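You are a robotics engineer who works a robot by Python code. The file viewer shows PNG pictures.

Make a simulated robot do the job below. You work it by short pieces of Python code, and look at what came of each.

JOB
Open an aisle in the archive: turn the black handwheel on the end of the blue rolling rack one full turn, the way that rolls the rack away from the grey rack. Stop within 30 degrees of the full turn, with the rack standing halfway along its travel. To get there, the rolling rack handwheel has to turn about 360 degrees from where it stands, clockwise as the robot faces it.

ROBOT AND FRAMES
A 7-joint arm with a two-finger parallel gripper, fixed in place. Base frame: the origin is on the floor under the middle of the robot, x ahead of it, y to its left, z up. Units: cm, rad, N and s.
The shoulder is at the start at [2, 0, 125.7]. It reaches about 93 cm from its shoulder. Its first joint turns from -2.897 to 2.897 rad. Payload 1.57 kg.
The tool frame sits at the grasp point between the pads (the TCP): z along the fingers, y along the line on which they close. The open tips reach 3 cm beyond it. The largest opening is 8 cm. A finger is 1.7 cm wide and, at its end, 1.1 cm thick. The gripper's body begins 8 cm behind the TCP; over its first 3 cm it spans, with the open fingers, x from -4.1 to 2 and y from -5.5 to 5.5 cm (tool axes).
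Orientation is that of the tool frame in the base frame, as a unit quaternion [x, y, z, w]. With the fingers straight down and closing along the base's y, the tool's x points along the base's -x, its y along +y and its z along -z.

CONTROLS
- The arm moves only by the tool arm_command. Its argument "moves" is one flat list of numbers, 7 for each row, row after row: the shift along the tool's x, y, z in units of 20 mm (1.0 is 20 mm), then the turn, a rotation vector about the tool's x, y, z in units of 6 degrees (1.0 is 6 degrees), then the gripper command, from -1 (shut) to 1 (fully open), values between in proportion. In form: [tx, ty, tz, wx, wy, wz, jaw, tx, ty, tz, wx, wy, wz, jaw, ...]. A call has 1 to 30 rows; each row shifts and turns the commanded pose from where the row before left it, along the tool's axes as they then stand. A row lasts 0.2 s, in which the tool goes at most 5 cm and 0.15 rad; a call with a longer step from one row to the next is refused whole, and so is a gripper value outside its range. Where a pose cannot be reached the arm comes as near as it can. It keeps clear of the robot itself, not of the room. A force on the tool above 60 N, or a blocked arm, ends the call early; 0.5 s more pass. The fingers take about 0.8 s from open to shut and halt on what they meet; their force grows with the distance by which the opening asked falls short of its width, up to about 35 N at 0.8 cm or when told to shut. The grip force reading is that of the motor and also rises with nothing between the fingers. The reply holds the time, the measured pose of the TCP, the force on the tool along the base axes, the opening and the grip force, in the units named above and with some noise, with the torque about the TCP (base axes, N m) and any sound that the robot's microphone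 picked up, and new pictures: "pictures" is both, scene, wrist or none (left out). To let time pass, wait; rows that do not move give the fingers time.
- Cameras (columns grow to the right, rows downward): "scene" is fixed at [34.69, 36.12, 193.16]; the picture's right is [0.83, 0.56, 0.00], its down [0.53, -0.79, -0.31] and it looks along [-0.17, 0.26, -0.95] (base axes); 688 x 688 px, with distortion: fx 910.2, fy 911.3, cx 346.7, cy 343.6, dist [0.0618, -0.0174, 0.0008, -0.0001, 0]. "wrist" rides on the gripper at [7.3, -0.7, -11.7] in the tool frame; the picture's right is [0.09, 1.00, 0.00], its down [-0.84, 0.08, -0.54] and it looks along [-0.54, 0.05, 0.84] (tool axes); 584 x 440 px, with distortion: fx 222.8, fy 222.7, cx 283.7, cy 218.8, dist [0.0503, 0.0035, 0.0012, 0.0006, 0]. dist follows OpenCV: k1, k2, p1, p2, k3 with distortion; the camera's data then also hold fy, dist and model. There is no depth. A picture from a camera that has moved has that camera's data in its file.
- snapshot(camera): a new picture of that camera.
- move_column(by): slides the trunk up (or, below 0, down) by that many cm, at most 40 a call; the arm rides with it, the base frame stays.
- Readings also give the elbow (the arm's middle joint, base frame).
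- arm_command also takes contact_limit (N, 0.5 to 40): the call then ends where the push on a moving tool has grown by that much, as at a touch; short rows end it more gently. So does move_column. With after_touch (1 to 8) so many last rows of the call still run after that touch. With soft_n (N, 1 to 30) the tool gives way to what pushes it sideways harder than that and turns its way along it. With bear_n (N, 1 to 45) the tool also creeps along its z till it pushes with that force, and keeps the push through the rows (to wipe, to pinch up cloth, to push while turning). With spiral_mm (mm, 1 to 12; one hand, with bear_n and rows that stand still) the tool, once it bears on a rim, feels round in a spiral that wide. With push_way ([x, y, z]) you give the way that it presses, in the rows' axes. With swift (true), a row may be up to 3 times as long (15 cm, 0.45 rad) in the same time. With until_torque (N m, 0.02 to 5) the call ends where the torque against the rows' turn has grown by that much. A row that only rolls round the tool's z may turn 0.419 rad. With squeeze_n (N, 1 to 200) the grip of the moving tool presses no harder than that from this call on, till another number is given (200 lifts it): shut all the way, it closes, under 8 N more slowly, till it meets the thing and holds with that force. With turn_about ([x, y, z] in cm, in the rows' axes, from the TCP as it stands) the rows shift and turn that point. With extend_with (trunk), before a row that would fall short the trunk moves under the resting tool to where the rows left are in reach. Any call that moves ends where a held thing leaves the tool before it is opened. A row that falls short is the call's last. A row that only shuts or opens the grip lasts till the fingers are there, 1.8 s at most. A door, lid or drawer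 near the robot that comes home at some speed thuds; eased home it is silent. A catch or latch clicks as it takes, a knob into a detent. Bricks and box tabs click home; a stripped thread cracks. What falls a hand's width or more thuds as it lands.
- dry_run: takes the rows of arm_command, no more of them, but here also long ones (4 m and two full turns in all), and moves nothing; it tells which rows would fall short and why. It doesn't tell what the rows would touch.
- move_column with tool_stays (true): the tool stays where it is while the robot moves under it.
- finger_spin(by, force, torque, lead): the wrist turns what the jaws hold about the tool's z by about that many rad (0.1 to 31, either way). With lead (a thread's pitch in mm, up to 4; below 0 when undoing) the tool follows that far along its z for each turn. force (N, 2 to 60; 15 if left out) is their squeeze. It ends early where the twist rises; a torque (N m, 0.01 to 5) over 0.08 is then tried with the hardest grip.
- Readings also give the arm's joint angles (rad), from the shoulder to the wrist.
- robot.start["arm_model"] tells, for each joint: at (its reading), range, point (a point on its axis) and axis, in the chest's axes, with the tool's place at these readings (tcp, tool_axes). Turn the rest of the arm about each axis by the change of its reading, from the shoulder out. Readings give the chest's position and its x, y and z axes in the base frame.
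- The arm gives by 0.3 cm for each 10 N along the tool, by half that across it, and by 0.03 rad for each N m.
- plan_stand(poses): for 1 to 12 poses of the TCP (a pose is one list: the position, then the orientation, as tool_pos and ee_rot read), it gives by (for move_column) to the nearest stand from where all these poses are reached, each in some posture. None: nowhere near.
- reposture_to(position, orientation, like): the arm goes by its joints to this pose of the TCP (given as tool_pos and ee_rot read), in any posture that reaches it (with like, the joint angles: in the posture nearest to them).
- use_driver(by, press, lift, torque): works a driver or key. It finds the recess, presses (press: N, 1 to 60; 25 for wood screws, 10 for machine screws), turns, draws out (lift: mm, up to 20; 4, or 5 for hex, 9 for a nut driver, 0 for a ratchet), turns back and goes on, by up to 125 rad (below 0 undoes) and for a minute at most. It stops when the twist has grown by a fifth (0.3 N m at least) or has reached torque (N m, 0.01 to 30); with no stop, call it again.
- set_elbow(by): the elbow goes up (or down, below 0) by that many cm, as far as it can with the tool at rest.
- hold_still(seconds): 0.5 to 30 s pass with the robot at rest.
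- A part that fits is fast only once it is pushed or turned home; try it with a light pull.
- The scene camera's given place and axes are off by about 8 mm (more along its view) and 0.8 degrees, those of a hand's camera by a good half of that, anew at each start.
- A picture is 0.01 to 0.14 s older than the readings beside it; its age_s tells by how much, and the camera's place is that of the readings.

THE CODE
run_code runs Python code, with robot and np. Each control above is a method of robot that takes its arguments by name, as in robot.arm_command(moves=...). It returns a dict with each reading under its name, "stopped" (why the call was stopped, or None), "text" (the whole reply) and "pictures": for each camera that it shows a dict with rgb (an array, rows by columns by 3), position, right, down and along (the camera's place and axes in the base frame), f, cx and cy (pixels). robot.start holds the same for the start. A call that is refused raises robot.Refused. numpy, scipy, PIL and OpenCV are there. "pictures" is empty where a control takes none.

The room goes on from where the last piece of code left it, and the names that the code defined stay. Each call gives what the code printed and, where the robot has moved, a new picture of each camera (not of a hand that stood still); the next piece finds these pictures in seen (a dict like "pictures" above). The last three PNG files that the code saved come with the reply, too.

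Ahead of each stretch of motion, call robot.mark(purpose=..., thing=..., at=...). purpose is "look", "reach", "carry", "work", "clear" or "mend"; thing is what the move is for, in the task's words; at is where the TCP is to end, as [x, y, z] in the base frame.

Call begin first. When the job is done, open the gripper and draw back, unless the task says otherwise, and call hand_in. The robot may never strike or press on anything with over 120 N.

Request:
begin()

```text
The code runs in /workdir/runs/start0.
time_s: 0.0
tool_pos: [16.75, 37.13, 138.53]
ee_rot: [0.0, 1.0, 0.0, 0.0]
force: [-0.6, 0.3, 0.5]
ft_torque: [0.04, -0.02, 0.0]
grip_width: 8.0
grasp_force: 0.0
joint angles: [-1.054, 0.066, 0.145, 1.618, -0.009, 1.459, 1.199]
elbow: [4.4, 5.12, 161.17]
trunk travel left (down, up): [-43.7, 4.3]
chest position: [-0.01, -0.03, 125.78]
chest axes: [[1.0, 0.0004, 0.0], [-0.0004, 1.0, 0.0], [0.0, 0.0, 1.0]]
at 0 s; pictures: scene, wrist
```

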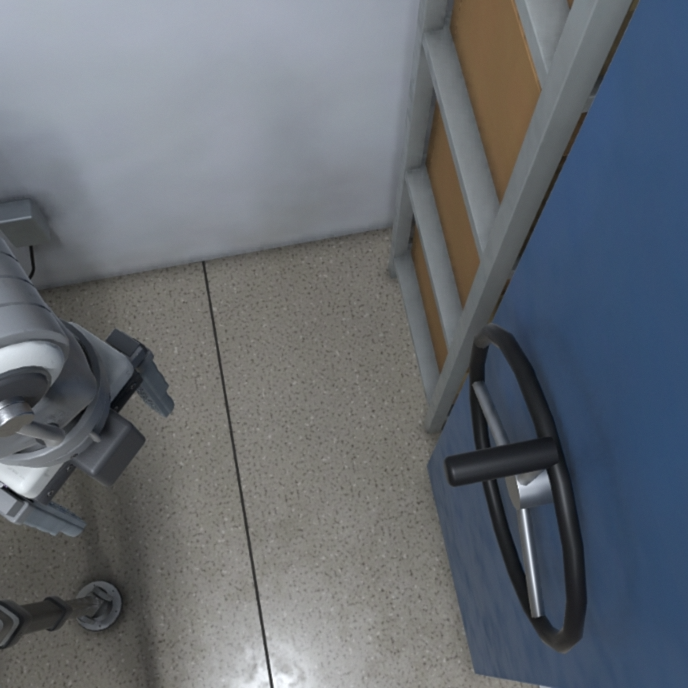

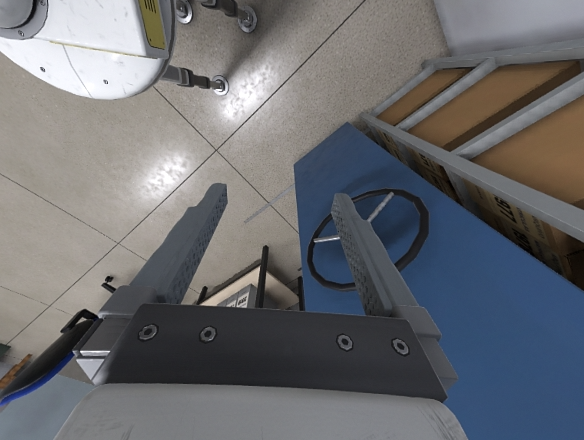

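```python
import numpy as np, cv2
from PIL import Image
s=robot.start
print(s.keys())
for k,v in s.items():
    if k not in('pictures',): print(k,v)
for c,p in s['pictures'].items():
    print(c,{k:v for k,v in p.items() if k!='rgb'})
S=s['pictures']['scene'];W=s['pictures']['wrist']
Image.fromarray(S['rgb'][300:688,400:640]).resize((960,1552),Image.BICUBIC).save('s.png')
Image.fromarray(W['rgb'][100:330,270:460]).resize((1140,1380),Image.BICUBIC).save('w.png')
```

```text
dict_keys(['stopped', 'text', 'time_s', 'tool_pos', 'ee_rot', 'force', 'ft_torque', 'grip_width', 'grasp_force', 'joint angles', 'elbow', 'trunk travel left (down, up)', 'chest position', 'chest axes', 'pictures', 'arm_model'])
stopped None
text time_s: 0.0
tool_pos: [16.75, 37.13, 138.53]
ee_rot: [0.0, 1.0, 0.0, 0.0]
force: [-0.6, 0.3, 0.5]
ft_torque: [0.04, -0.02, 0.0]
grip_width: 8.0
grasp_force: 0.0
joint angles: [-1.054, 0.066, 0.145, 1.618, -0.009, 1.459, 1.199]
elbow: [4.4, 5.12, 161.17]
trunk travel left (down, up): [-43.7, 4.3]
chest position: [-0.01, -0.03, 125.78]
chest axes: [[1.0, 0.0004, 0.0], [-0.0004, 1.0, 0.0], [0.0, 0.0, 1.0]]
time_s 0.0
tool_pos [16.75, 37.13, 138.53]
ee_rot [0.0, 1.0, 0.0, 0.0]
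force [-0.6, 0.3, 0.5]
ft_torque [0.04, -0.02, 0.0]
grip_width 8.0
grasp_force 0.0
joint angles [-1.054, 0.066, 0.145, 1.618, -0.009, 1.459, 1.199]
elbow [4.4, 5.12, 161.17]
trunk travel left (down, up) [-43.7, 4.3]
chest position [-0.01, -0.03, 125.78]
chest axes [[1.0, 0.0004, 0.0], [-0.0004, 1.0, 0.0], [0.0, 0.0, 1.0]]
arm_model {'at': [-1.05488, 0.06597, 0.14416, 1.61722, -0.00942, 1.4591, 1.19956], 'range': [[-2.86234, 2.86234], [-1.46608, 2.05949], [-2.56563, 2.56563], [0.03491, 2.56563], [-2.86234, 2.86234], [-2.00713, 2.00713], [-3.00197, 3.00197]], 'point': [[2.0, 0.0, -14.0], [2.0, 0.0, 0.0], [2.35, 0.62, 10.78], [4.41, 5.24, 35.7], [8.5, 15.66, 37.88], [16.82, 37.08, 35.31], [16.82, 37.08, 28.31]], 'axis': [[0.0, 0.0, -1.0], [-0.8699, 0.4933, 0.0], [0.0325, 0.0573, 0.9978], [-0.9316, 0.3634, 0.0095], [0.3601, 0.9262, -0.1115], [-0.932, 0.3624, 0.0001], [-0.0001, -0.0001, -1.0]], 'slides': [False, False, False, False, False, False, False], 'tcp': [16.82, 37.08, 12.81], 'tool_axes': [[-1.0, -0.0004, 0.0001], [-0.0004, 1.0, -0.0001], [-0.0001, -0.0001, -1.0]]}
scene {'position': array([ 34.69,  36.12, 193.16]), 'right': array([0.8296, 0.5584, 0.    ]), 'down': array([ 0.5314, -0.7894, -0.3075]), 'along': array([-0.1717,  0.2551, -0.9515]), 'f': 910.2, 'cx': 346.7, 'cy': 343.6, 'fy': 911.3, 'dist': array([ 0.0618, -0.0174,  0.0008, -0.0001,  0.    ]), 'model': 'radial', 'age_s': 0.048}
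wrist {'position': array([  9.55,  36.41, 150.25]), 'right': array([-9.320e-02,  9.957e-01,  2.000e-04]), 'down': array([0.836 , 0.0781, 0.5431]), 'along': array([ 0.5408,  0.0508, -0.8396]), 'f': 222.8, 'cx': 283.7, 'cy': 218.8, 'fy': 222.7, 'dist': array([0.0503, 0.0035, 0.0012, 0.0006, 0.    ]), 'model': 'radial', 'age_s': 0.019}
at 0 s; pictures: s.png, w.png
```

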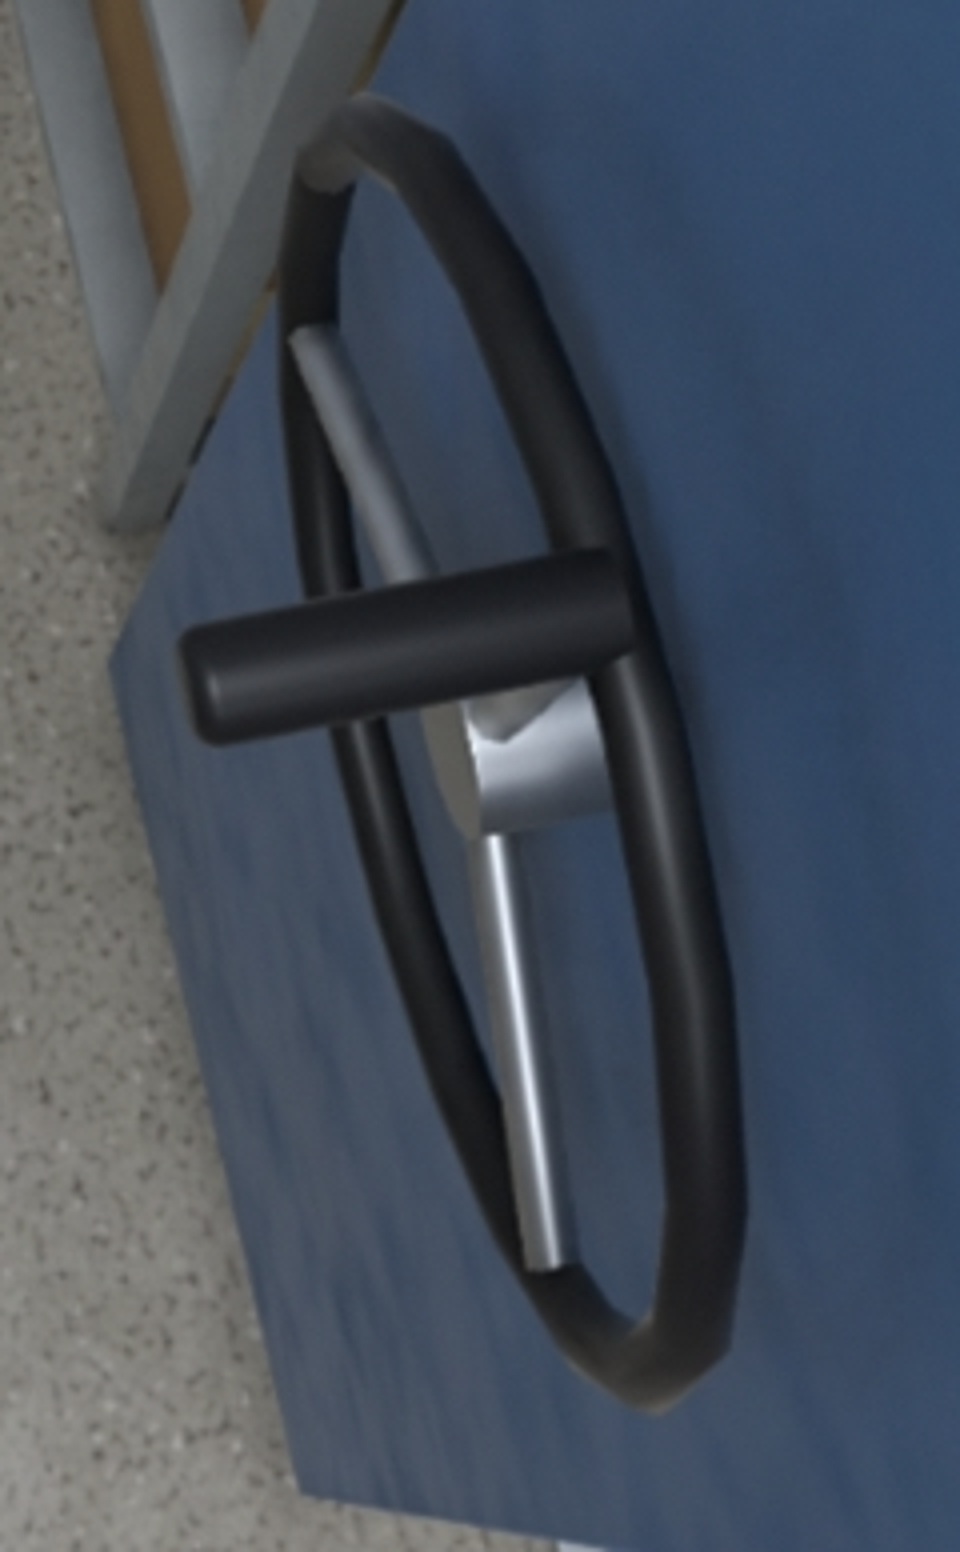

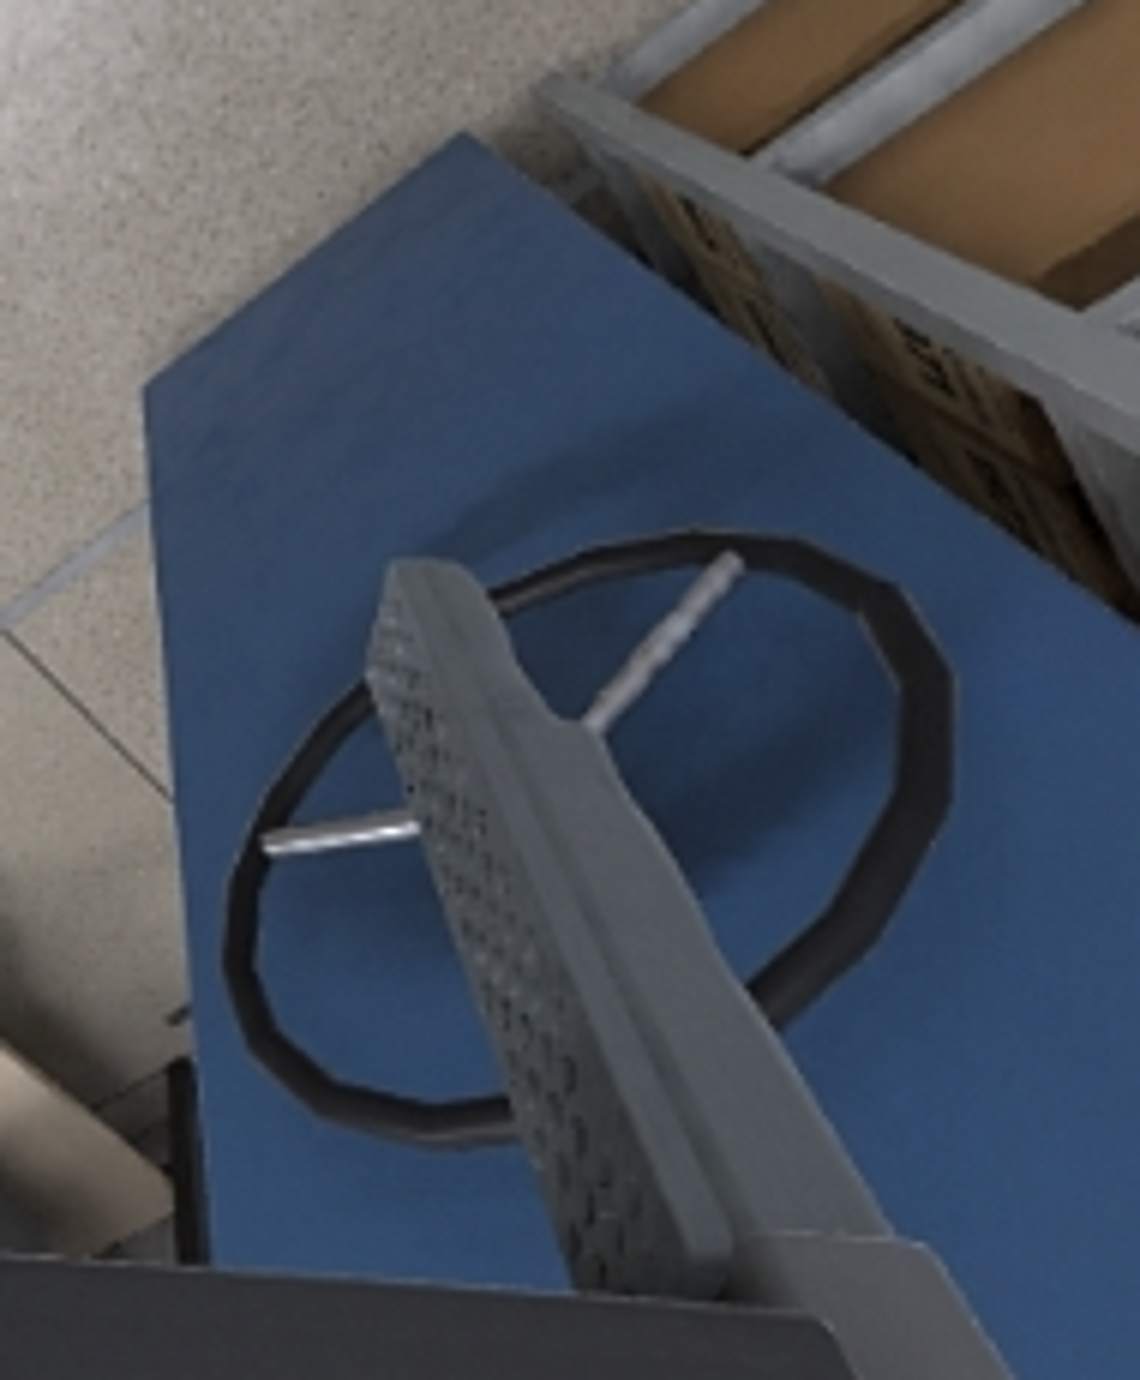

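```python
from scipy.spatial.transform import Rotation as Rot
from scipy.optimize import least_squares
np.set_printoptions(precision=3,suppress=True)
def K(c): return np.array([[c['f'],0,c['cx']],[0,c['fy'],c['cy']],[0,0,1]])
def Rc(c): return np.array([c['right'],c['down'],c['along']])
def ray(c,uv):
    p=cv2.undistortPoints(np.array(uv,float).reshape(1,1,2),K(c),np.array(c['dist'])).ravel()
    d=Rc(c).T@np.array([p[0],p[1],1]);return np.array(c['position']),d/np.linalg.norm(d)
def proj(c,P):
    P=np.atleast_2d(P).astype(float);q=(P-c['position'])@Rc(c).T
    return cv2.projectPoints(q,np.zeros(3),np.zeros(3),K(c),np.array(c['dist']))[0].reshape(-1,2)
def tri(rs):
    A=0;b=0
    for o,d in rs:
        M=np.eye(3)-np.outer(d,d);A=A+M;b=b+M@o
    p=np.linalg.solve(A,b)
    return p,[np.linalg.norm(np.cross(p-o,d)) for o,d in rs]
def onz(c,uv,z):
    o,d=ray(c,uv);return o+d*(z-o[2])/d[2]
sz=lambda x,y:(400+(x+.5)/4-.5,300+(y+.5)/4-.5)
wz=lambda x,y:(270+(x+.5)/6-.5,100+(y+.5)/6-.5)
for n,a,b in [('A',(312,333),(735,560)),('B',(550,1268),(265,843)),('c1',(108,660),(465,130)),('c2',(302,1493),(143,388)),('greyfoot',(108,530),(540,90))]:
    print(n,tri([ray(S,sz(*a)),ray(W,wz(*b))]))
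print('floor seam',onz(S,(204,262),0),onz(S,(272,686),0))
print('wall',onz(S,(50,288),0),onz(S,(390,228),0))
print('seam w',onz(W,(217,150),0),onz(W,(365,1),0),onz(W,(120,243),0))
print('rail w',onz(W,(245,221),0),onz(W,(293,186),0))
```

```text
A (array([ 31.797,  65.243, 100.117]), [np.float64(0.06466381601373909), np.float64(0.06466381601373966)])
B (array([48.903, 48.627, 99.288]), [np.float64(0.22218351424626687), np.float64(0.2221835142462634)])
c1 (array([29.174, 72.873, 14.772]), [np.float64(0.9634891195263633), np.float64(0.963489119526371)])
c2 (array([57.782, 46.067,  9.619]), [np.float64(1.1978626850214986), np.float64(1.1978626850214915)])
greyfoot (array([25.506, 78.547, 14.903]), [np.float64(1.2140890573647425), np.float64(1.214089057364753)])
floor seam [-38.272  85.934   0.   ] [27.193 20.88   0.   ]
wall [-63.178  61.418   0.   ] [ -7.566 116.916   0.   ]
seam w [56.159 -3.746  0.   ] [-20.622  72.494   0.   ] [143.078 -89.122   0.   ]
rail w [111.335  14.588   0.   ] [77.176 49.615  0.   ]
at 0 s; pictures: none, as the robot has not moved
```

```python
sp=[(310,270),(322,520),(360,760),(400,930),(455,1100),(575,1310),(650,1380),(700,1300),(707,1200),(690,980),(640,720),(580,510),(495,280),(425,165),(350,125)]
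wp=[(520,595),(600,562),(700,545),(790,555),(880,600),(928,690),(922,790),(850,930),(780,1000),(490,1120),(420,1122),(330,1100),(265,1040),(240,960),(250,870),(290,780),(345,710)]
def frame(yaw):
    n=np.array([np.cos(yaw),np.sin(yaw),0]);r=np.array([np.sin(yaw),-np.cos(yaw),0]);return n,r,np.array([0,0,1.])
def circ(x,N=720):
    n,r,u=frame(x[4]);t=np.linspace(0,2*np.pi,N)
    return x[:3]+x[3]*(np.outer(np.sin(t),r)+np.outer(np.cos(t),u))
def dpoly(p,Q):
    a=Q[:-1];d=Q[1:]-a;t=np.clip(((p-a)*d).sum(1)/(d*d).sum(1),0,1);e=p-a-t[:,None]*d;i=np.argmin((e*e).sum(1));return np.sign(d[i,0]*e[i,1]-d[i,1]*e[i,0])*np.linalg.norm(e[i])
def res(x):
    C=circ(x);a=proj(S,C);b=proj(W,C)
    return [dpoly(np.array(sz(*p)),a)/2 for p in sp]+[dpoly(np.array(wz(*p)),b) for p in wp]
f=least_squares(res,[40.5,57,107,14,np.pi/4]);print(f.x,np.degrees(f.x[4]),f.fun)
x0=f.x;n,r,u=frame(x0[4])
def onplane(c,uv,P,n):
    o,d=ray(c,uv);return o+d*((P-o)@n)/(d@n)
for nm,p,off in [('hbase',(622,600),0),('hbase',(622,600),0.5),('hub',(452,755),2),('A',(312,333),0),('B',(550,1268),0)]:
    P=onplane(S,sz(*p),x0[:3]-off*n,n);q=P-x0[:3];print(nm,P,q@r,q@u,np.hypot(q@r,q@u),np.degrees(np.arctan2(q@r,q@u)))
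for z in(120,121,122):
    a=onz(S,sz(622,600),z);b=onz(S,sz(190,688),z);print(z,a,b,np.linalg.norm(a-b),np.degrees(np.arctan2(*(a-b)[[1,0]])),np.linalg.norm(onz(S,sz(400,582),z)-onz(S,sz(424,706),z)))
```

```text
[ 40.365  57.121 106.349  14.502   0.79 ] 45.24329642591648 [-0.097 -0.542 -1.341 -1.888 -2.101 -0.239 -1.958 -0.876 -0.588 -0.474
 -0.321 -0.043 -0.446 -0.343 -1.003  1.447  0.803  0.513  0.553  0.027
  0.138  0.199 -0.334 -0.252  1.165  0.918  0.459  0.921  1.267  1.072
  0.544  0.365]
hbase [ 40.388  57.098 122.004] 0.032582460384381194 15.654161779889705 15.654195688303002 0.11925485353978615
hbase [ 40.237  56.544 123.885] 0.3161800290942479 17.5357508999123 17.538601125362682 1.0329650870683371
hub [ 39.795  54.87  112.193] 1.1803455065247932 5.843512220275201 5.961530892587816 11.419660017625601
A [31.784 65.629 98.69 ] -12.08358546019228 -7.659469649651797 14.306659739006422 -122.36954424967482
B [49.054 48.505 98.533] 12.237391986810119 -7.816942580404145 14.520962569477959 122.5694313605618
120 [ 40.548  57.689 120.   ] [ 34.257  51.268 120.   ] 8.988949695879738 45.586665774138275 2.543456856707315
121 [ 40.468  57.394 121.   ] [ 34.263  51.061 121.   ] 8.866082696209428 45.58666577413829 2.5086911806998424
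122 [ 40.388  57.099 122.   ] [ 34.269  50.854 122.   ] 8.74321569653912 45.58666577413824 2.473925504692355
at 0 s; pictures: none, as the robot has not moved
```

```python
def rows_for(p,R,poses,jaw):
    out=[]
    for i,(q,Q) in enumerate(poses):
        j=jaw[i] if hasattr(jaw,'__len__') else jaw
        out+=list(R.inv().apply(q-p)/2)+list((R.inv()*Q).as_rotvec()/np.radians(6))+[j]
        p,R=q,Q
    return [float(v) for v in out]
def pose(o): return np.array(o['tool_pos'],float),Rot.from_quat(o['ee_rot'])
def toolR(yaw):
    n,r,u=frame(yaw);return Rot.from_matrix(np.array([-u,np.cross(n,-u),n]).T)
yaw=np.radians(45.3);n,r,u=frame(yaw)
Rg=toolR(yaw);H=np.array([40.42,57.2,121.5])
p0,R0=pose(s)
pre=H-16*n
def interp(p0,R0,p1,R1,N):
    rv=(R0.inv()*R1).as_rotvec();out=[]
    w=np.minimum(np.minimum(np.arange(1,N+1),np.arange(N,0,-1))/3,1);c=np.cumsum(w)/w.sum()
    return [(p0+(p1-p0)*t,R0*Rot.from_rotvec(rv*t)) for t in c]
print((R0.inv()*Rg).magnitude())
path=interp(p0,R0,pre,Rg,16)
print(robot.dry_run(moves=rows_for(p0,R0,path,1))['text'])
for trav in (10,20,30):
    P=interp(p0,R0,pre,Rg,8)+[(H-5.5*n,Rg)]
    for t in np.linspace(0,2*np.pi,21)[1:]:
        P.append((H-5.5*n+14.4*(np.sin(t)*r+(np.cos(t)-1)*u)+trav*t/2/np.pi*r,Rg))
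    d=robot.dry_run(moves=rows_for(p0,R0,P,1));print(trav,d)
```

```text
1.7196480472454772
every row is in reach
10 {'stopped': None, 'text': 'would fall short: row 10, 11, 12, 13, 14, 15, 16, 17, 18, 19, 20, 28, 29 (row 10: joint 5, 7 at its end (1 is at the shoulder); short by 2.4 cm and 0.017 rad; another posture of the arm reaches the last pose; with extend_with the robot looks for a place from which the rows are in reach)', 'would fall short': 'row 10, 11, 12, 13, 14, 15, 16, 17, 18, 19, 20, 28, 29 (row 10: joint 5, 7 at its end (1 is at the shoulder); short by 2.4 cm and 0.017 rad; another posture of the arm reaches the last pose; with extend_with the robot looks for a place from which the rows are in reach)', 'pictures': {}}
20 {'stopped': None, 'text': 'would fall short: row 10, 11, 12, 13, 14, 15, 16, 17, 18, 19, 20, 21, 22, 26, 27, 28, 29 (row 10: joint 5, 7 at its end (1 is at the shoulder); short by 2.8 cm and 0.017 rad; another posture of the arm reaches the last pose; with extend_with the robot looks for a place from which the rows are in reach)', 'would fall short': 'row 10, 11, 12, 13, 14, 15, 16, 17, 18, 19, 20, 21, 22, 26, 27, 28, 29 (row 10: joint 5, 7 at its end (1 is at the shoulder); short by 2.8 cm and 0.017 rad; another posture of the arm reaches the last pose; with extend_with the robot looks for a place from which the rows are in reach)', 'pictures': {}}
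30 {'stopped': None, 'text': 'would fall short: row 10, 11, 12, 13, 14, 15, 16, 17, 18, 19, 20, 21, 22, 23, 24, 25, 26, 27, 28, 29 (row 10: joint 5, 7 at its end (1 is at the shoulder); short by 3.0 cm and 0.017 rad; another posture of the arm reaches the last pose; with extend_with the robot looks for a place from which the rows are in reach)', 'would fall short': 'row 10, 11, 12, 13, 14, 15, 16, 17, 18, 19, 20, 21, 22, 23, 24, 25, 26, 27, 28, 29 (row 10: joint 5, 7 at its end (1 is at the shoulder); short by 3.0 cm and 0.017 rad; another posture of the arm reaches the last pose; with extend_with the robot looks for a place from which the rows are in reach)', 'pictures': {}}
at 0 s; pictures: scene, wrist
```

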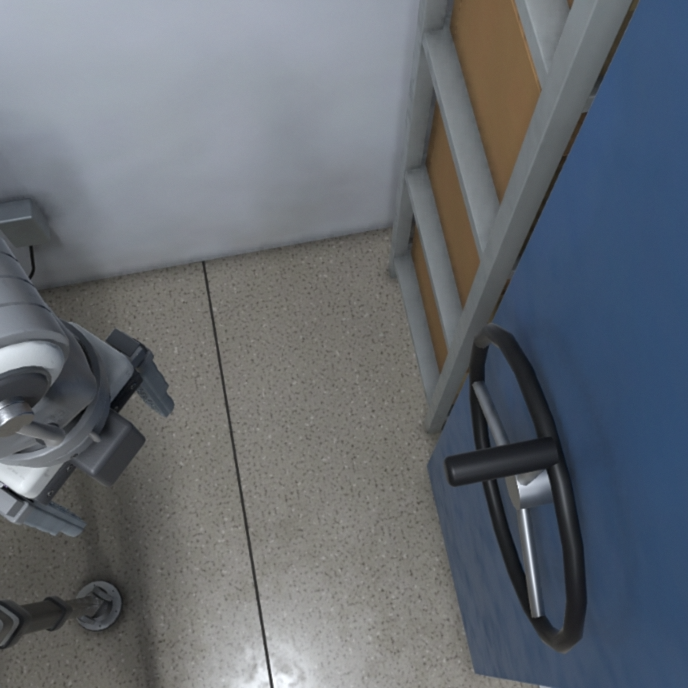

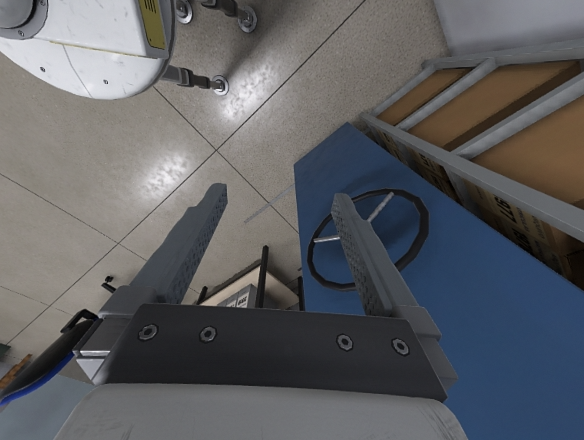

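```python
am=s['arm_model'];q0=np.array(am['at']);lim=np.array(am['range']);PT=np.array(am['point']);AX=np.array(am['axis'])
chest=np.array(s['chest position'])
def fk(q,ch=None):
    ch=chest if ch is None else ch
    R=Rot.identity();t=np.zeros(3);pts=[]
    for i in range(7):
        pts.append(R.apply(PT[i])+t+ch)
        Ri=Rot.from_rotvec(AX[i]/np.linalg.norm(AX[i])*(q[i]-q0[i]));ti=PT[i]-Ri.apply(PT[i])
        t=R.apply(ti)+t;R=R*Ri
    return R.apply(am['tcp'])+t+ch,R*Rot.from_matrix(np.array(am['tool_axes']).T),np.array(pts)
def ik(p,R,qs,ch=None,w=0.05):
    def e(q):
        a,B,_=fk(q,ch);return np.r_[a-p,30*(B*R.inv()).as_rotvec(),w*(q-qs)]
    f=least_squares(e,np.clip(qs,lim[:,0]+1e-3,lim[:,1]-1e-3),bounds=(lim[:,0],lim[:,1]));return f.x,np.linalg.norm(f.fun[:6])
qs=np.array([-1.1,0.4,0.0,2.2,0,-1.1,1.2])
qp,e=ik(pre,Rg,qs);print(qp,e,fk(qp)[2][3])
print('joint-line path')
for t in np.linspace(0,1,9):
    a,B,pts=fk(q0+(qp-q0)*t);print(a,'n',(a-H)@n,'r',(a-H)@r,B.apply([0,0,1]))
for trav in(15,30):
    q=qp;print(trav)
    for t in np.linspace(0,2*np.pi,13):
        q,e=ik(H-5.5*n+14.4*(np.sin(t)*r+(np.cos(t)-1)*u)+trav*t/2/np.pi*r,Rg,q);print(round(np.degrees(t)),q,round(e,3),fk(q)[2][3])
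```

```text
[-1.449  0.586 -0.265  2.386  0.444 -1.342  0.053] 0.00017315618422038148 [  5.624  22.364 153.942]
joint-line path
[ 16.81  37.05 138.59] n -30.9297583318968 r -2.608572316509696 [-0. -0. -1.]
[ 17.99   43.071 133.091] n -25.820024312876257 r -6.00504473147205 [ 0.018  0.195 -0.981]
[ 19.234  47.959 128.388] n -21.47019548172875 r -8.558921765924165 [ 0.062  0.373 -0.926]
[ 20.822  51.444 124.53 ] n -17.876191835580407 r -9.881799282654407 [ 0.141  0.524 -0.84 ]
[ 22.821  53.332 121.588] n -15.12827506806709 r -9.788208778279785 [ 0.253  0.638 -0.727]
[ 25.074  53.544 119.684] n -13.393090442465626 r -8.336415331660179 [ 0.388  0.71  -0.588]
[ 27.221  52.164 118.976] n -12.864064647577166 r -5.839505106576424 [ 0.525  0.741 -0.42 ]
[ 28.766  49.453 119.586] n -13.703535604969476 r -2.8345329875537164 [ 0.639  0.736 -0.223]
[ 29.166  45.827 121.5  ] n -15.999966308808638 r 7.577946373088237e-05 [ 0.703  0.711 -0.   ]
15
0 [-1.352  0.708 -0.295  2.058  0.364 -1.135  0.042] 0.0 [  8.588  25.035 150.998]
30 [-1.2    0.747 -0.348  2.112  0.155 -1.227  0.184] 0.0 [ 12.783  24.545 150.015]
60 [-1.067  0.902 -0.376  2.079  0.035 -1.365  0.286] 0.0 [ 17.69   25.822 145.602]
90 [-0.984  1.109 -0.363  1.979  0.025 -1.481  0.321] 0.0 [ 21.622  27.325 138.972]
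120 [-0.966  1.298 -0.313  1.85   0.084 -1.538  0.299] 0.0 [ 23.069  28.609 132.355]
150 [-1.005  1.425 -0.241  1.737  0.173 -1.545  0.237] 0.0 [ 22.042  30.001 127.722]
180 [-1.079  1.465 -0.163  1.674  0.268 -1.524  0.155] 0.0 [ 19.548  31.581 126.244]
210 [-1.158  1.408 -0.097  1.684  0.351 -1.491  0.073] 0.0 [ 16.757  32.887 128.261]
240 [-1.213  1.268 -0.06   1.762  0.408 -1.446  0.008] 0.0 [ 14.559  33.045 133.254]
270 [-1.226  1.076 -0.059  1.884  0.415 -1.383 -0.025] 0.0 [ 13.423  31.251 139.87 ]
300 [-1.187  0.876 -0.097  2.011  0.346 -1.304 -0.017] 0.0 [ 13.46   27.505 146.225]
330 [-1.09   0.722 -0.163  2.104  0.186 -1.235  0.047] 0.0 [ 14.673  23.055 150.559]
360 [-0.944  0.673 -0.241  2.128 -0.038 -1.222  0.162] 0.0 [ 17.331  19.777 151.858]
30
0 [-1.352  0.708 -0.295  2.058  0.364 -1.135  0.042] 0.0 [  8.588  25.035 150.998]
30 [-1.178  0.748 -0.358  2.117  0.123 -1.235  0.201] 0.0 [ 13.37   24.286 150.008]
60 [-1.02   0.909 -0.396  2.072 -0.021 -1.379  0.313] 0.0 [ 19.001  25.131 145.409]
90 [-0.914  1.121 -0.391  1.957 -0.051 -1.494  0.355] 0.0 [ 23.65   25.942 138.589]
120 [-0.874  1.312 -0.352  1.822 -0.009 -1.551  0.34 ] 0.0 [ 25.755  26.537 131.878]
150 [-0.894  1.44  -0.292  1.718  0.061 -1.563  0.29 ] 0.0 [ 25.388  27.504 127.248]
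180 [-0.953  1.476 -0.227  1.685  0.137 -1.556  0.226] 0.0 [ 23.554  29.    125.886]
210 [-1.022  1.413 -0.175  1.734  0.201 -1.538  0.17 ] 0.0 [ 21.316  30.445 128.13 ]
240 [-1.07   1.265 -0.156  1.847  0.23  -1.504  0.137] 0.0 [ 19.418  30.728 133.393]
270 [-1.076  1.069 -0.183  1.98   0.196 -1.442  0.138] 0.0 [ 18.287  28.871 140.163]
300 [-1.024  0.875 -0.255  2.081  0.068 -1.357  0.181] 0.0 [ 18.21   24.933 146.311]
330 [-0.906  0.753 -0.352  2.098 -0.148 -1.286  0.282] 0.0 [ 19.544  20.457 149.861]
360 [-0.741  0.759 -0.437  2.006 -0.375 -1.28   0.428] 0.0 [ 22.889  17.145 149.78 ]
at 0 s; pictures: none, as the robot has not moved
```

```python
for back,up,pit in[(20,4,25),(19,3,20),(20,2,12)]:
    Rm=Rot.from_rotvec(-r*np.radians(pit))*Rg;pm=H-back*n+up*u
    qm,e=ik(pm,Rm,np.array([-1.1,0.3,0.1,2.2,0.2,-.8,.5]),w=0.05);print(qm,e,Rm.apply([0,0,1]))
    for t in np.linspace(0,1,7):
        a,B,pts=fk(q0+(qm-q0)*t);print('  ',a,'n %.1f r %.1f'%((a-H)@n,(a-H)@r))
```

```text
[-1.214  0.131  0.02   2.406  0.732 -0.623 -0.435] 0.0003744136817695593 [ 0.637  0.644 -0.423]
   [ 16.81  37.05 138.59] n -30.9 r -2.6
   [ 15.86   42.335 134.301] n -27.8 r -7.0
   [ 15.648  46.484 131.17 ] n -25.0 r -10.1
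   [ 16.735  49.026 128.903] n -22.5 r -11.1
   [ 19.21   49.484 127.214] n -20.4 r -9.6
   [ 22.675  47.494 126.014] n -19.4 r -5.8
   [ 26.352  42.984 125.5  ] n -20.0 r 0.0
[-1.236  0.213 -0.007  2.422  0.604 -0.777 -0.297] 0.00023706970689915013 [ 0.661  0.668 -0.342]
   [ 16.81  37.05 138.59] n -30.9 r -2.6
   [ 16.539  42.715 133.666] n -27.1 r -6.8
   [ 16.836  47.076 129.945] n -23.8 r -9.6
   [ 18.207  49.669 127.241] n -21.0 r -10.5
   [ 20.704  50.076 125.389] n -18.9 r -9.0
   [ 23.91   48.055 124.401] n -18.1 r -5.3
   [ 27.056  43.695 124.5  ] n -19.0 r 0.0
[-1.262  0.307 -0.005  2.492  0.528 -1.059 -0.172] 0.00014145258238447932 [ 0.688  0.695 -0.208]
   [ 16.81  37.05 138.59] n -30.9 r -2.6
   [ 16.914  43.43  132.71 ] n -26.3 r -7.0
   [ 17.438  48.124 128.223] n -22.6 r -10.0
   [ 18.914  50.629 125.024] n -19.8 r -10.7
   [ 21.323  50.579 123.061] n -18.1 r -8.9
   [ 24.108  47.906 122.463] n -18.1 r -5.1
   [ 26.352  42.984 123.5  ] n -20.0 r 0.0
at 0 s; pictures: none, as the robot has not moved
```

```python
Rm=Rot.from_rotvec(-r*np.radians(12))*Rg;pm=H-18*n+1.5*u
qm,e=ik(pm,Rm,np.array([-1.1,0.3,0.1,2.2,0.2,-.8,.5]));print(qm,e,max((fk(q0+(qm-q0)*t)[0]-H)@n for t in np.linspace(0,1,20)))
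robot.mark(purpose='reach',thing='handle of the black handwheel',at=[float(v) for v in H-5.5*n])
o=robot.reposture_to(position=[float(v) for v in pm],orientation=[float(v) for v in Rm.as_quat()],like=[float(v) for v in qm])
print(o['text'],pm,Rm.as_quat())
```

```text
[-1.259  0.352 -0.035  2.437  0.496 -1.04  -0.158] 0.00013375211296515205 -16.280831885584323
time_s: 3.7
tool_pos: [27.77, 44.36, 122.94]
ee_rot: [-0.299, 0.719, 0.242, 0.58]
force: [-0.2, 0.3, 0.6]
ft_torque: [0.02, 0.01, 0.0]
grip_width: 8.0
grasp_force: 0.1
joint angles: [-1.248, 0.347, -0.023, 2.438, 0.499, -1.035, -0.164]
elbow: [7.24, 14.76, 158.25]
trunk travel left (down, up): [-43.7, 4.3]
chest position: [0.0, -0.03, 125.8]
chest axes: [[1.0, 0.0, -0.0001], [0.0, 1.0, 0.0], [0.0001, 0.0, 1.0]] [ 27.759  44.406 123.   ] [-0.299  0.717  0.242  0.581]
at 4 s; pictures: scene, wrist
```

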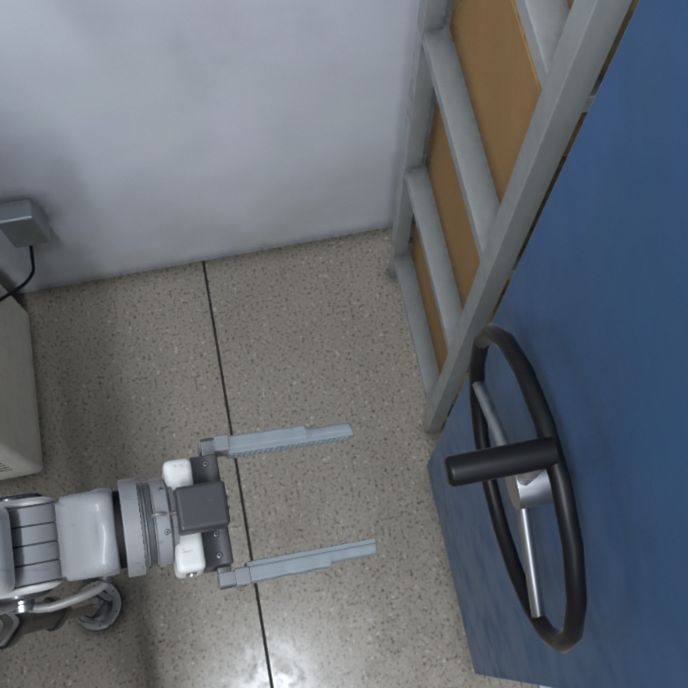

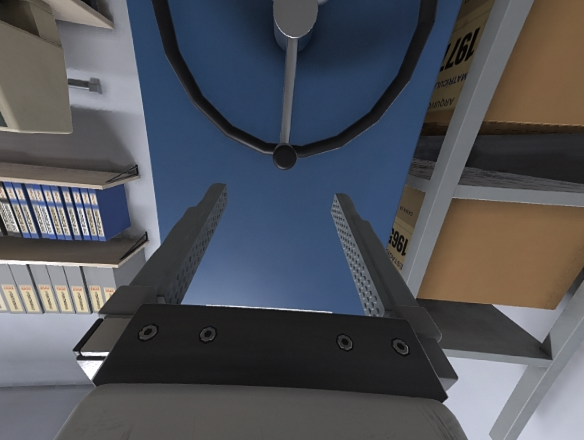

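```python
S1=seen['scene'];W1=seen['wrist'];o1=o
print({k:v for k,v in W1.items() if k!='rgb'})
Image.fromarray(W1['rgb'][0:200,130:460]).resize((1650,1000),Image.BICUBIC).save('w.png')
Image.fromarray(np.clip(W1['rgb'][130:185,255:315].astype(float)*2,0,255).astype('uint8')).resize((960,880),Image.BICUBIC).save('w2.png')
im=np.array(Image.fromarray(S1['rgb'][400:600,280:580]).resize((1500,1000),Image.BICUBIC))
p,R=pose(o)
for P in [p+R.apply([x,y,3]) for x in(-.85,.85) for y in(-5.1,-4,4,5.1)]:
    uv=(proj(S1,P)[0]-[280,400]+.5)*5-.5;print(uv);cv2.circle(im,tuple(int(v) for v in uv),3,(255,0,0),-1)
Image.fromarray(im).save('s.png')
```

```text
{'position': array([ 19.09,  34.59, 118.31]), 'right': array([-0.721,  0.687, -0.089]), 'down': array([-0.302, -0.196,  0.933]), 'along': array([0.624, 0.699, 0.349]), 'f': 222.8, 'cx': 283.7, 'cy': 218.8, 'fy': 222.7, 'dist': array([0.05 , 0.004, 0.001, 0.001, 0.   ]), 'model': 'radial', 'age_s': 0.032}
[529.237 756.057]
[513.979 682.461]
[407.711 170.067]
[393.7   102.534]
[501.99  770.636]
[487.208 698.586]
[384.144 196.512]
[370.541 130.284]
at 4 s; pictures: w.png, w2.png, s.png
```

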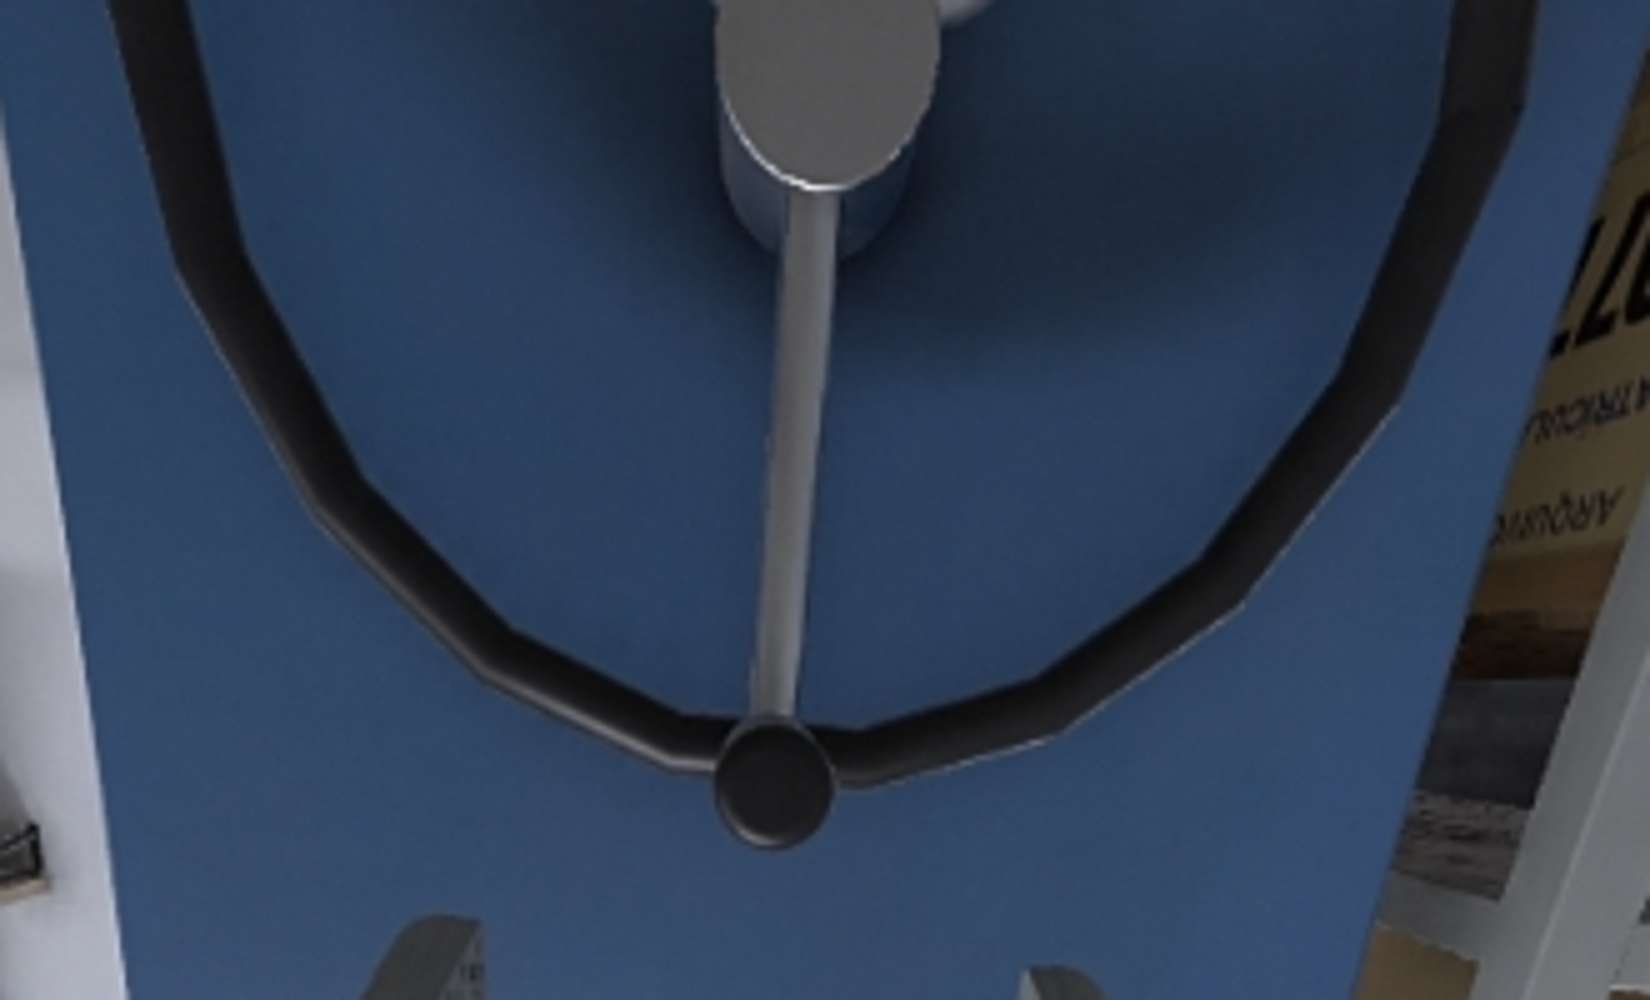

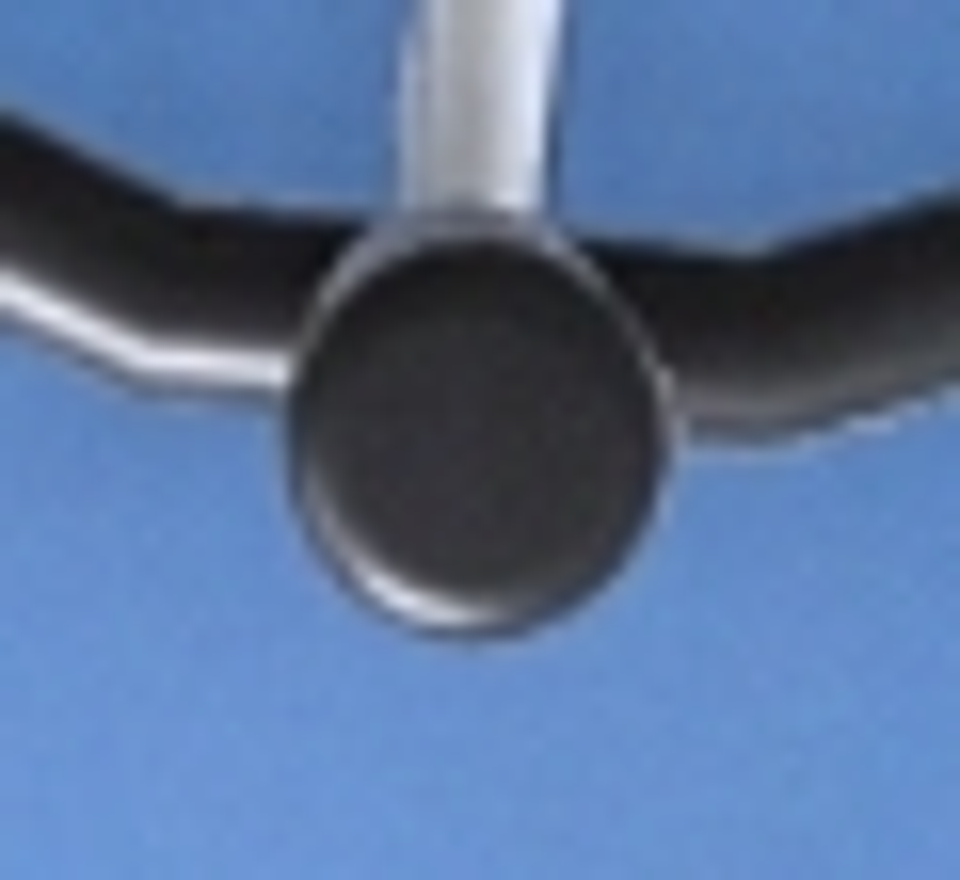

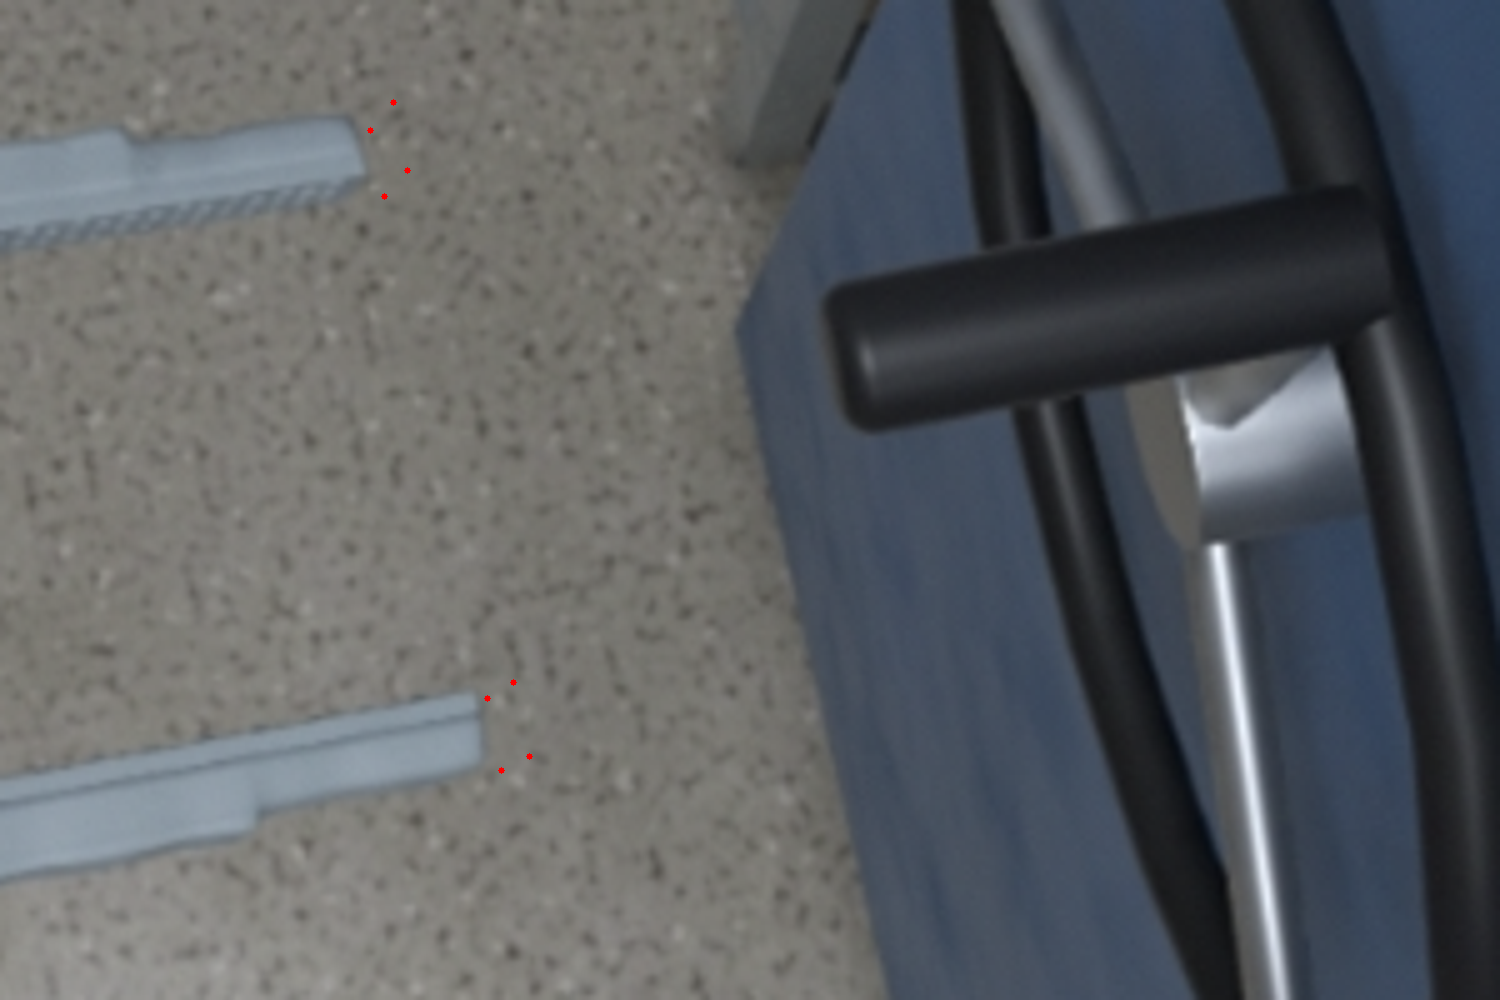

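```python
w5=lambda x,y:np.array((130+(x+.5)/5-.5,(y+.5)/5-.5))
s5=lambda x,y:np.array((280+(x+.5)/5-.5,400+(y+.5)/5-.5))
verts=[(210,265),(338,495),(497,652),(675,742),(865,757),(1047,708),(1222,585),(1368,390),(1481,113)]
for v in verts:
    P=onplane(W1,w5(*v),x0[:3],n)-x0[:3];print(np.hypot(P@r,P@u),np.degrees(np.arctan2(P@r,P@u)))
def adj(c,e):
    c=dict(c);M=Rc(c);c['position']=np.array(c['position'])+M.T@e[:3];M=Rot.from_rotvec(e[3:]).as_matrix()@M
    c['right'],c['down'],c['along']=M;return c
def wpnt(x,a,rad=None,off=0):
    n,r,u=frame(x[4]);rad=x[3] if rad is None else rad
    return x[:3]+rad*(np.sin(a+x[5])*r+np.cos(a+x[5])*u)-off*n
p1,R1=pose(o1)
def res(x):
    es=x[10:16];ew=x[16:22];Sa=adj(S,es);Wa=adj(W,ew);Wb=adj(W1,ew)
    poly=np.array([wpnt(x,np.radians(10+20*i)) for i in range(19)])
    a=proj(Sa,poly);b=proj(Wa,poly)
    e=[dpoly(np.array(sz(*p)),a)/1.2 for p in sp]+[dpoly(np.array(wz(*p)),b)/.6 for p in wp]
    for i,v in enumerate(verts): e+=list((proj(Wb,wpnt(x,np.radians(70-20*i)))[0]-w5(*v))/.8)
    tip=wpnt(x,0,x[6],x[7])
    e+=list((proj(Wb,tip)[0]-w5(774,786))/.5)+list((proj(Sa,tip)[0]-s5(843,362))/1)
    e+=list((proj(Sa,wpnt(x,0,x[6],x[9]))[0]-s5(1368,250))/1.5)
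    hub=wpnt(x,0,0,x[8]);e+=list((proj(Wb,hub)[0]-w5(826,52))/2)+list((proj(Sa,hub)[0]-s5(1165,440))/3)
    for ang,a_,b_ in[(-120,(312,333),(735,560)),(120,(550,1268),(265,843))]:
        P=wpnt(x,np.radians(ang),x[3]-.7);e+=list((proj(Sa,P)[0]-sz(*a_))/3)+list((proj(Wa,P)[0]-wz(*b_))/1.5)
    e+=list((proj(Sa,p1+R1.apply([-.6,4,3]))[0]-s5(366,176))/1.5)+list((proj(Sa,p1+R1.apply([-.6,-4,3]))[0]-s5(474,692))/1.5)
    e+=list(es[:3]/[.5,.5,.9])+list(es[3:]/.009)+list(ew[:3]/[.3,.3,.4])+list(ew[3:]/.005)
    return np.array(e)
xi=np.r_[x0,0,14.5,9,2,0,np.zeros(12)]
f=least_squares(res,xi);X=f.x;sd=np.sqrt(np.diag(np.linalg.inv(f.jac.T@f.jac)))
print(X,sd,f.fun,np.degrees(X[4:6]),wpnt(X,0,X[6],X[7]),sep='\n')
```

```text
14.21339509794491 70.49785784322792
14.098406319050815 50.72284982469698
13.998113052544715 30.750486407564974
14.00966551131422 10.372123356509592
13.94598334622264 -10.440700433080599
14.049384270772737 -30.48987039532061
14.125798385960465 -50.88294053902374
14.102431708534963 -70.79588874305523
14.138984566974235 -91.48033471641007
[ 40.931  57.621 105.772  14.718   0.79   -0.006  14.656   8.581   0.492
  -0.062  -0.008   0.257   0.696  -0.003  -0.009   0.001   0.132   0.196
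  -0.229  -0.001   0.003   0.003]
[0.125 0.176 0.322 0.139 0.004 0.003 0.163 0.123 0.236 0.129 0.209 0.302
 0.565 0.004 0.003 0.004 0.144 0.195 0.209 0.003 0.003 0.003]
[ 1.346  0.897 -0.333 -1.207 -1.636  0.914 -0.555 -0.932  0.23   0.337
  0.443  0.639 -0.27  -0.151 -1.632  0.848  0.109 -0.167  0.185  0.01
  0.262  0.48  -0.15  -1.563  0.435  0.318 -0.06   0.342  0.601  0.134
 -0.763 -0.922 -0.292 -0.606 -0.177  0.497  0.209  1.067  0.343  0.223
 -0.683  0.576 -0.137 -0.418 -0.607 -0.536  0.52  -0.845  0.306  0.921
  0.541  0.097  0.016 -0.077  0.186  0.941  0.098 -0.757  0.3   -1.319
 -0.294 -0.161 -0.009 -0.238  0.206  0.088  0.06   0.398 -0.545 -0.1
 -0.735 -0.118 -0.015  0.515  0.773 -0.322 -1.054  0.058  0.442  0.653
 -0.572 -0.227  0.536  0.573]
[45.255 -0.352]
[ 34.826  51.59  120.428]
at 4 s; pictures: none, as the robot has not moved
```

```python
yaw=X[4];n,r,u=frame(yaw);Rg=toolR(yaw);H=wpnt(X,0,X[6]);G=H-5.5*n
p,R=pose(o);N=12
w=np.minimum(np.minimum(np.arange(1,N+1)/2,np.arange(N,0,-1)/4),1);c=np.cumsum(w)/w.sum()
d=G-p;dn=(d@n)*n;rv=(R.inv()*Rg).as_rotvec();path=[]
for t in c:
    k=np.sin(min(t/.6,1)*np.pi/2);path.append((p+dn*t+(d-dn)*k,R*Rot.from_rotvec(rv*k)))
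mv=rows_for(p,R,path,list(1-0.6*c))
dr=robot.dry_run(moves=mv);print(dr['text'])
if 'every row' in dr['text']:
    robot.mark(purpose='reach',thing='handle of the black handwheel',at=[float(v) for v in G])
    o=robot.arm_command(moves=mv);print(o['text'],G,Rg.as_quat())
```

```text
every row is in reach
time_s: 6.7
tool_pos: [36.91, 53.81, 120.64]
ee_rot: [-0.273, 0.651, 0.276, 0.652]
force: [-0.3, -0.1, 0.9]
ft_torque: [-0.01, -0.03, 0.01]
grip_width: 5.71
grasp_force: 0.1
joint angles: [-1.157, 0.716, -0.07, 2.033, 0.335, -1.185, -0.08]
elbow: [12.6, 24.08, 150.84]
joints allow a turn about the tool's z of: [4.887, -2.618]
trunk travel left (down, up): [-43.7, 4.3]
chest position: [-0.01, -0.03, 125.8]
chest axes: [[1.0, 0.0, 0.0], [0.0, 1.0, 0.0], [0.0, 0.0, 1.0]] [ 36.995  53.778 120.428] [-0.272  0.653  0.272  0.653]
at 7 s; pictures: scene, wrist
```

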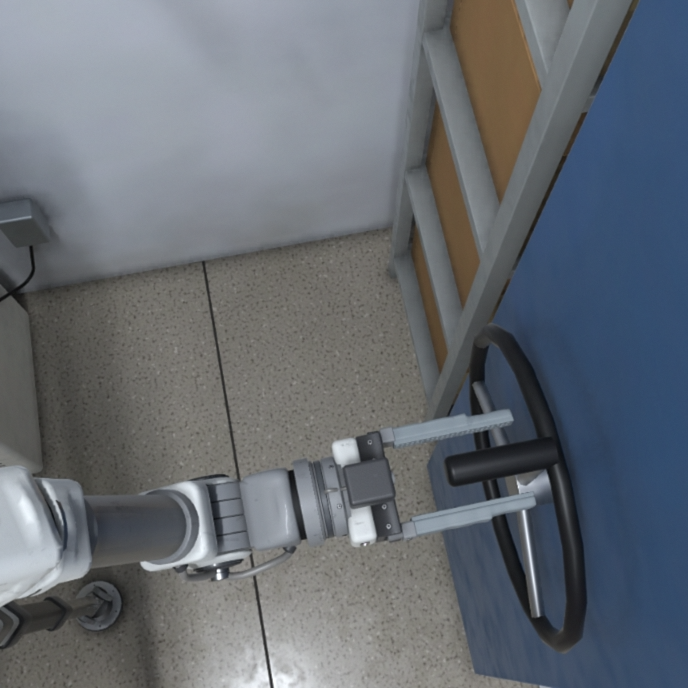

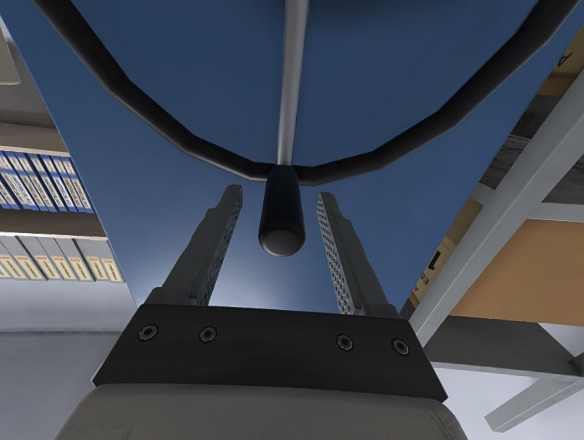

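```python
S2=seen['scene'];W2=seen['wrist'];o2=o
im=np.array(Image.fromarray(np.clip(W2['rgb'][60:300,90:500].astype(float)*1.8,0,255).astype('uint8')).resize((1640,960),Image.BICUBIC))
Wc=adj(W2,X[16:22]);p,R=pose(o)
def dots(P,col):
    for uv in (proj(Wc,P)-[90,60]+.5)*4-.5: cv2.circle(im,tuple(int(round(v)) for v in uv),3,col,-1)
tip=wpnt(X,0,X[6],X[7])
dots(np.array([wpnt(X,np.radians(50-20*i)) for i in range(6)]+[tip]+[tip+.3*n+1.25*(np.cos(t)*r+np.sin(t)*u) for t in np.arange(0,6.28,.4)]),(255,0,0))
dots(np.array([p+R.apply([x,y,z]) for x in(-.85,.85) for y in(-2.85,2.85) for z in(3,0,-3)]),(0,255,0))
Image.fromarray(im).save('w.png')
```

```text
at 7 s; pictures: w.png
```

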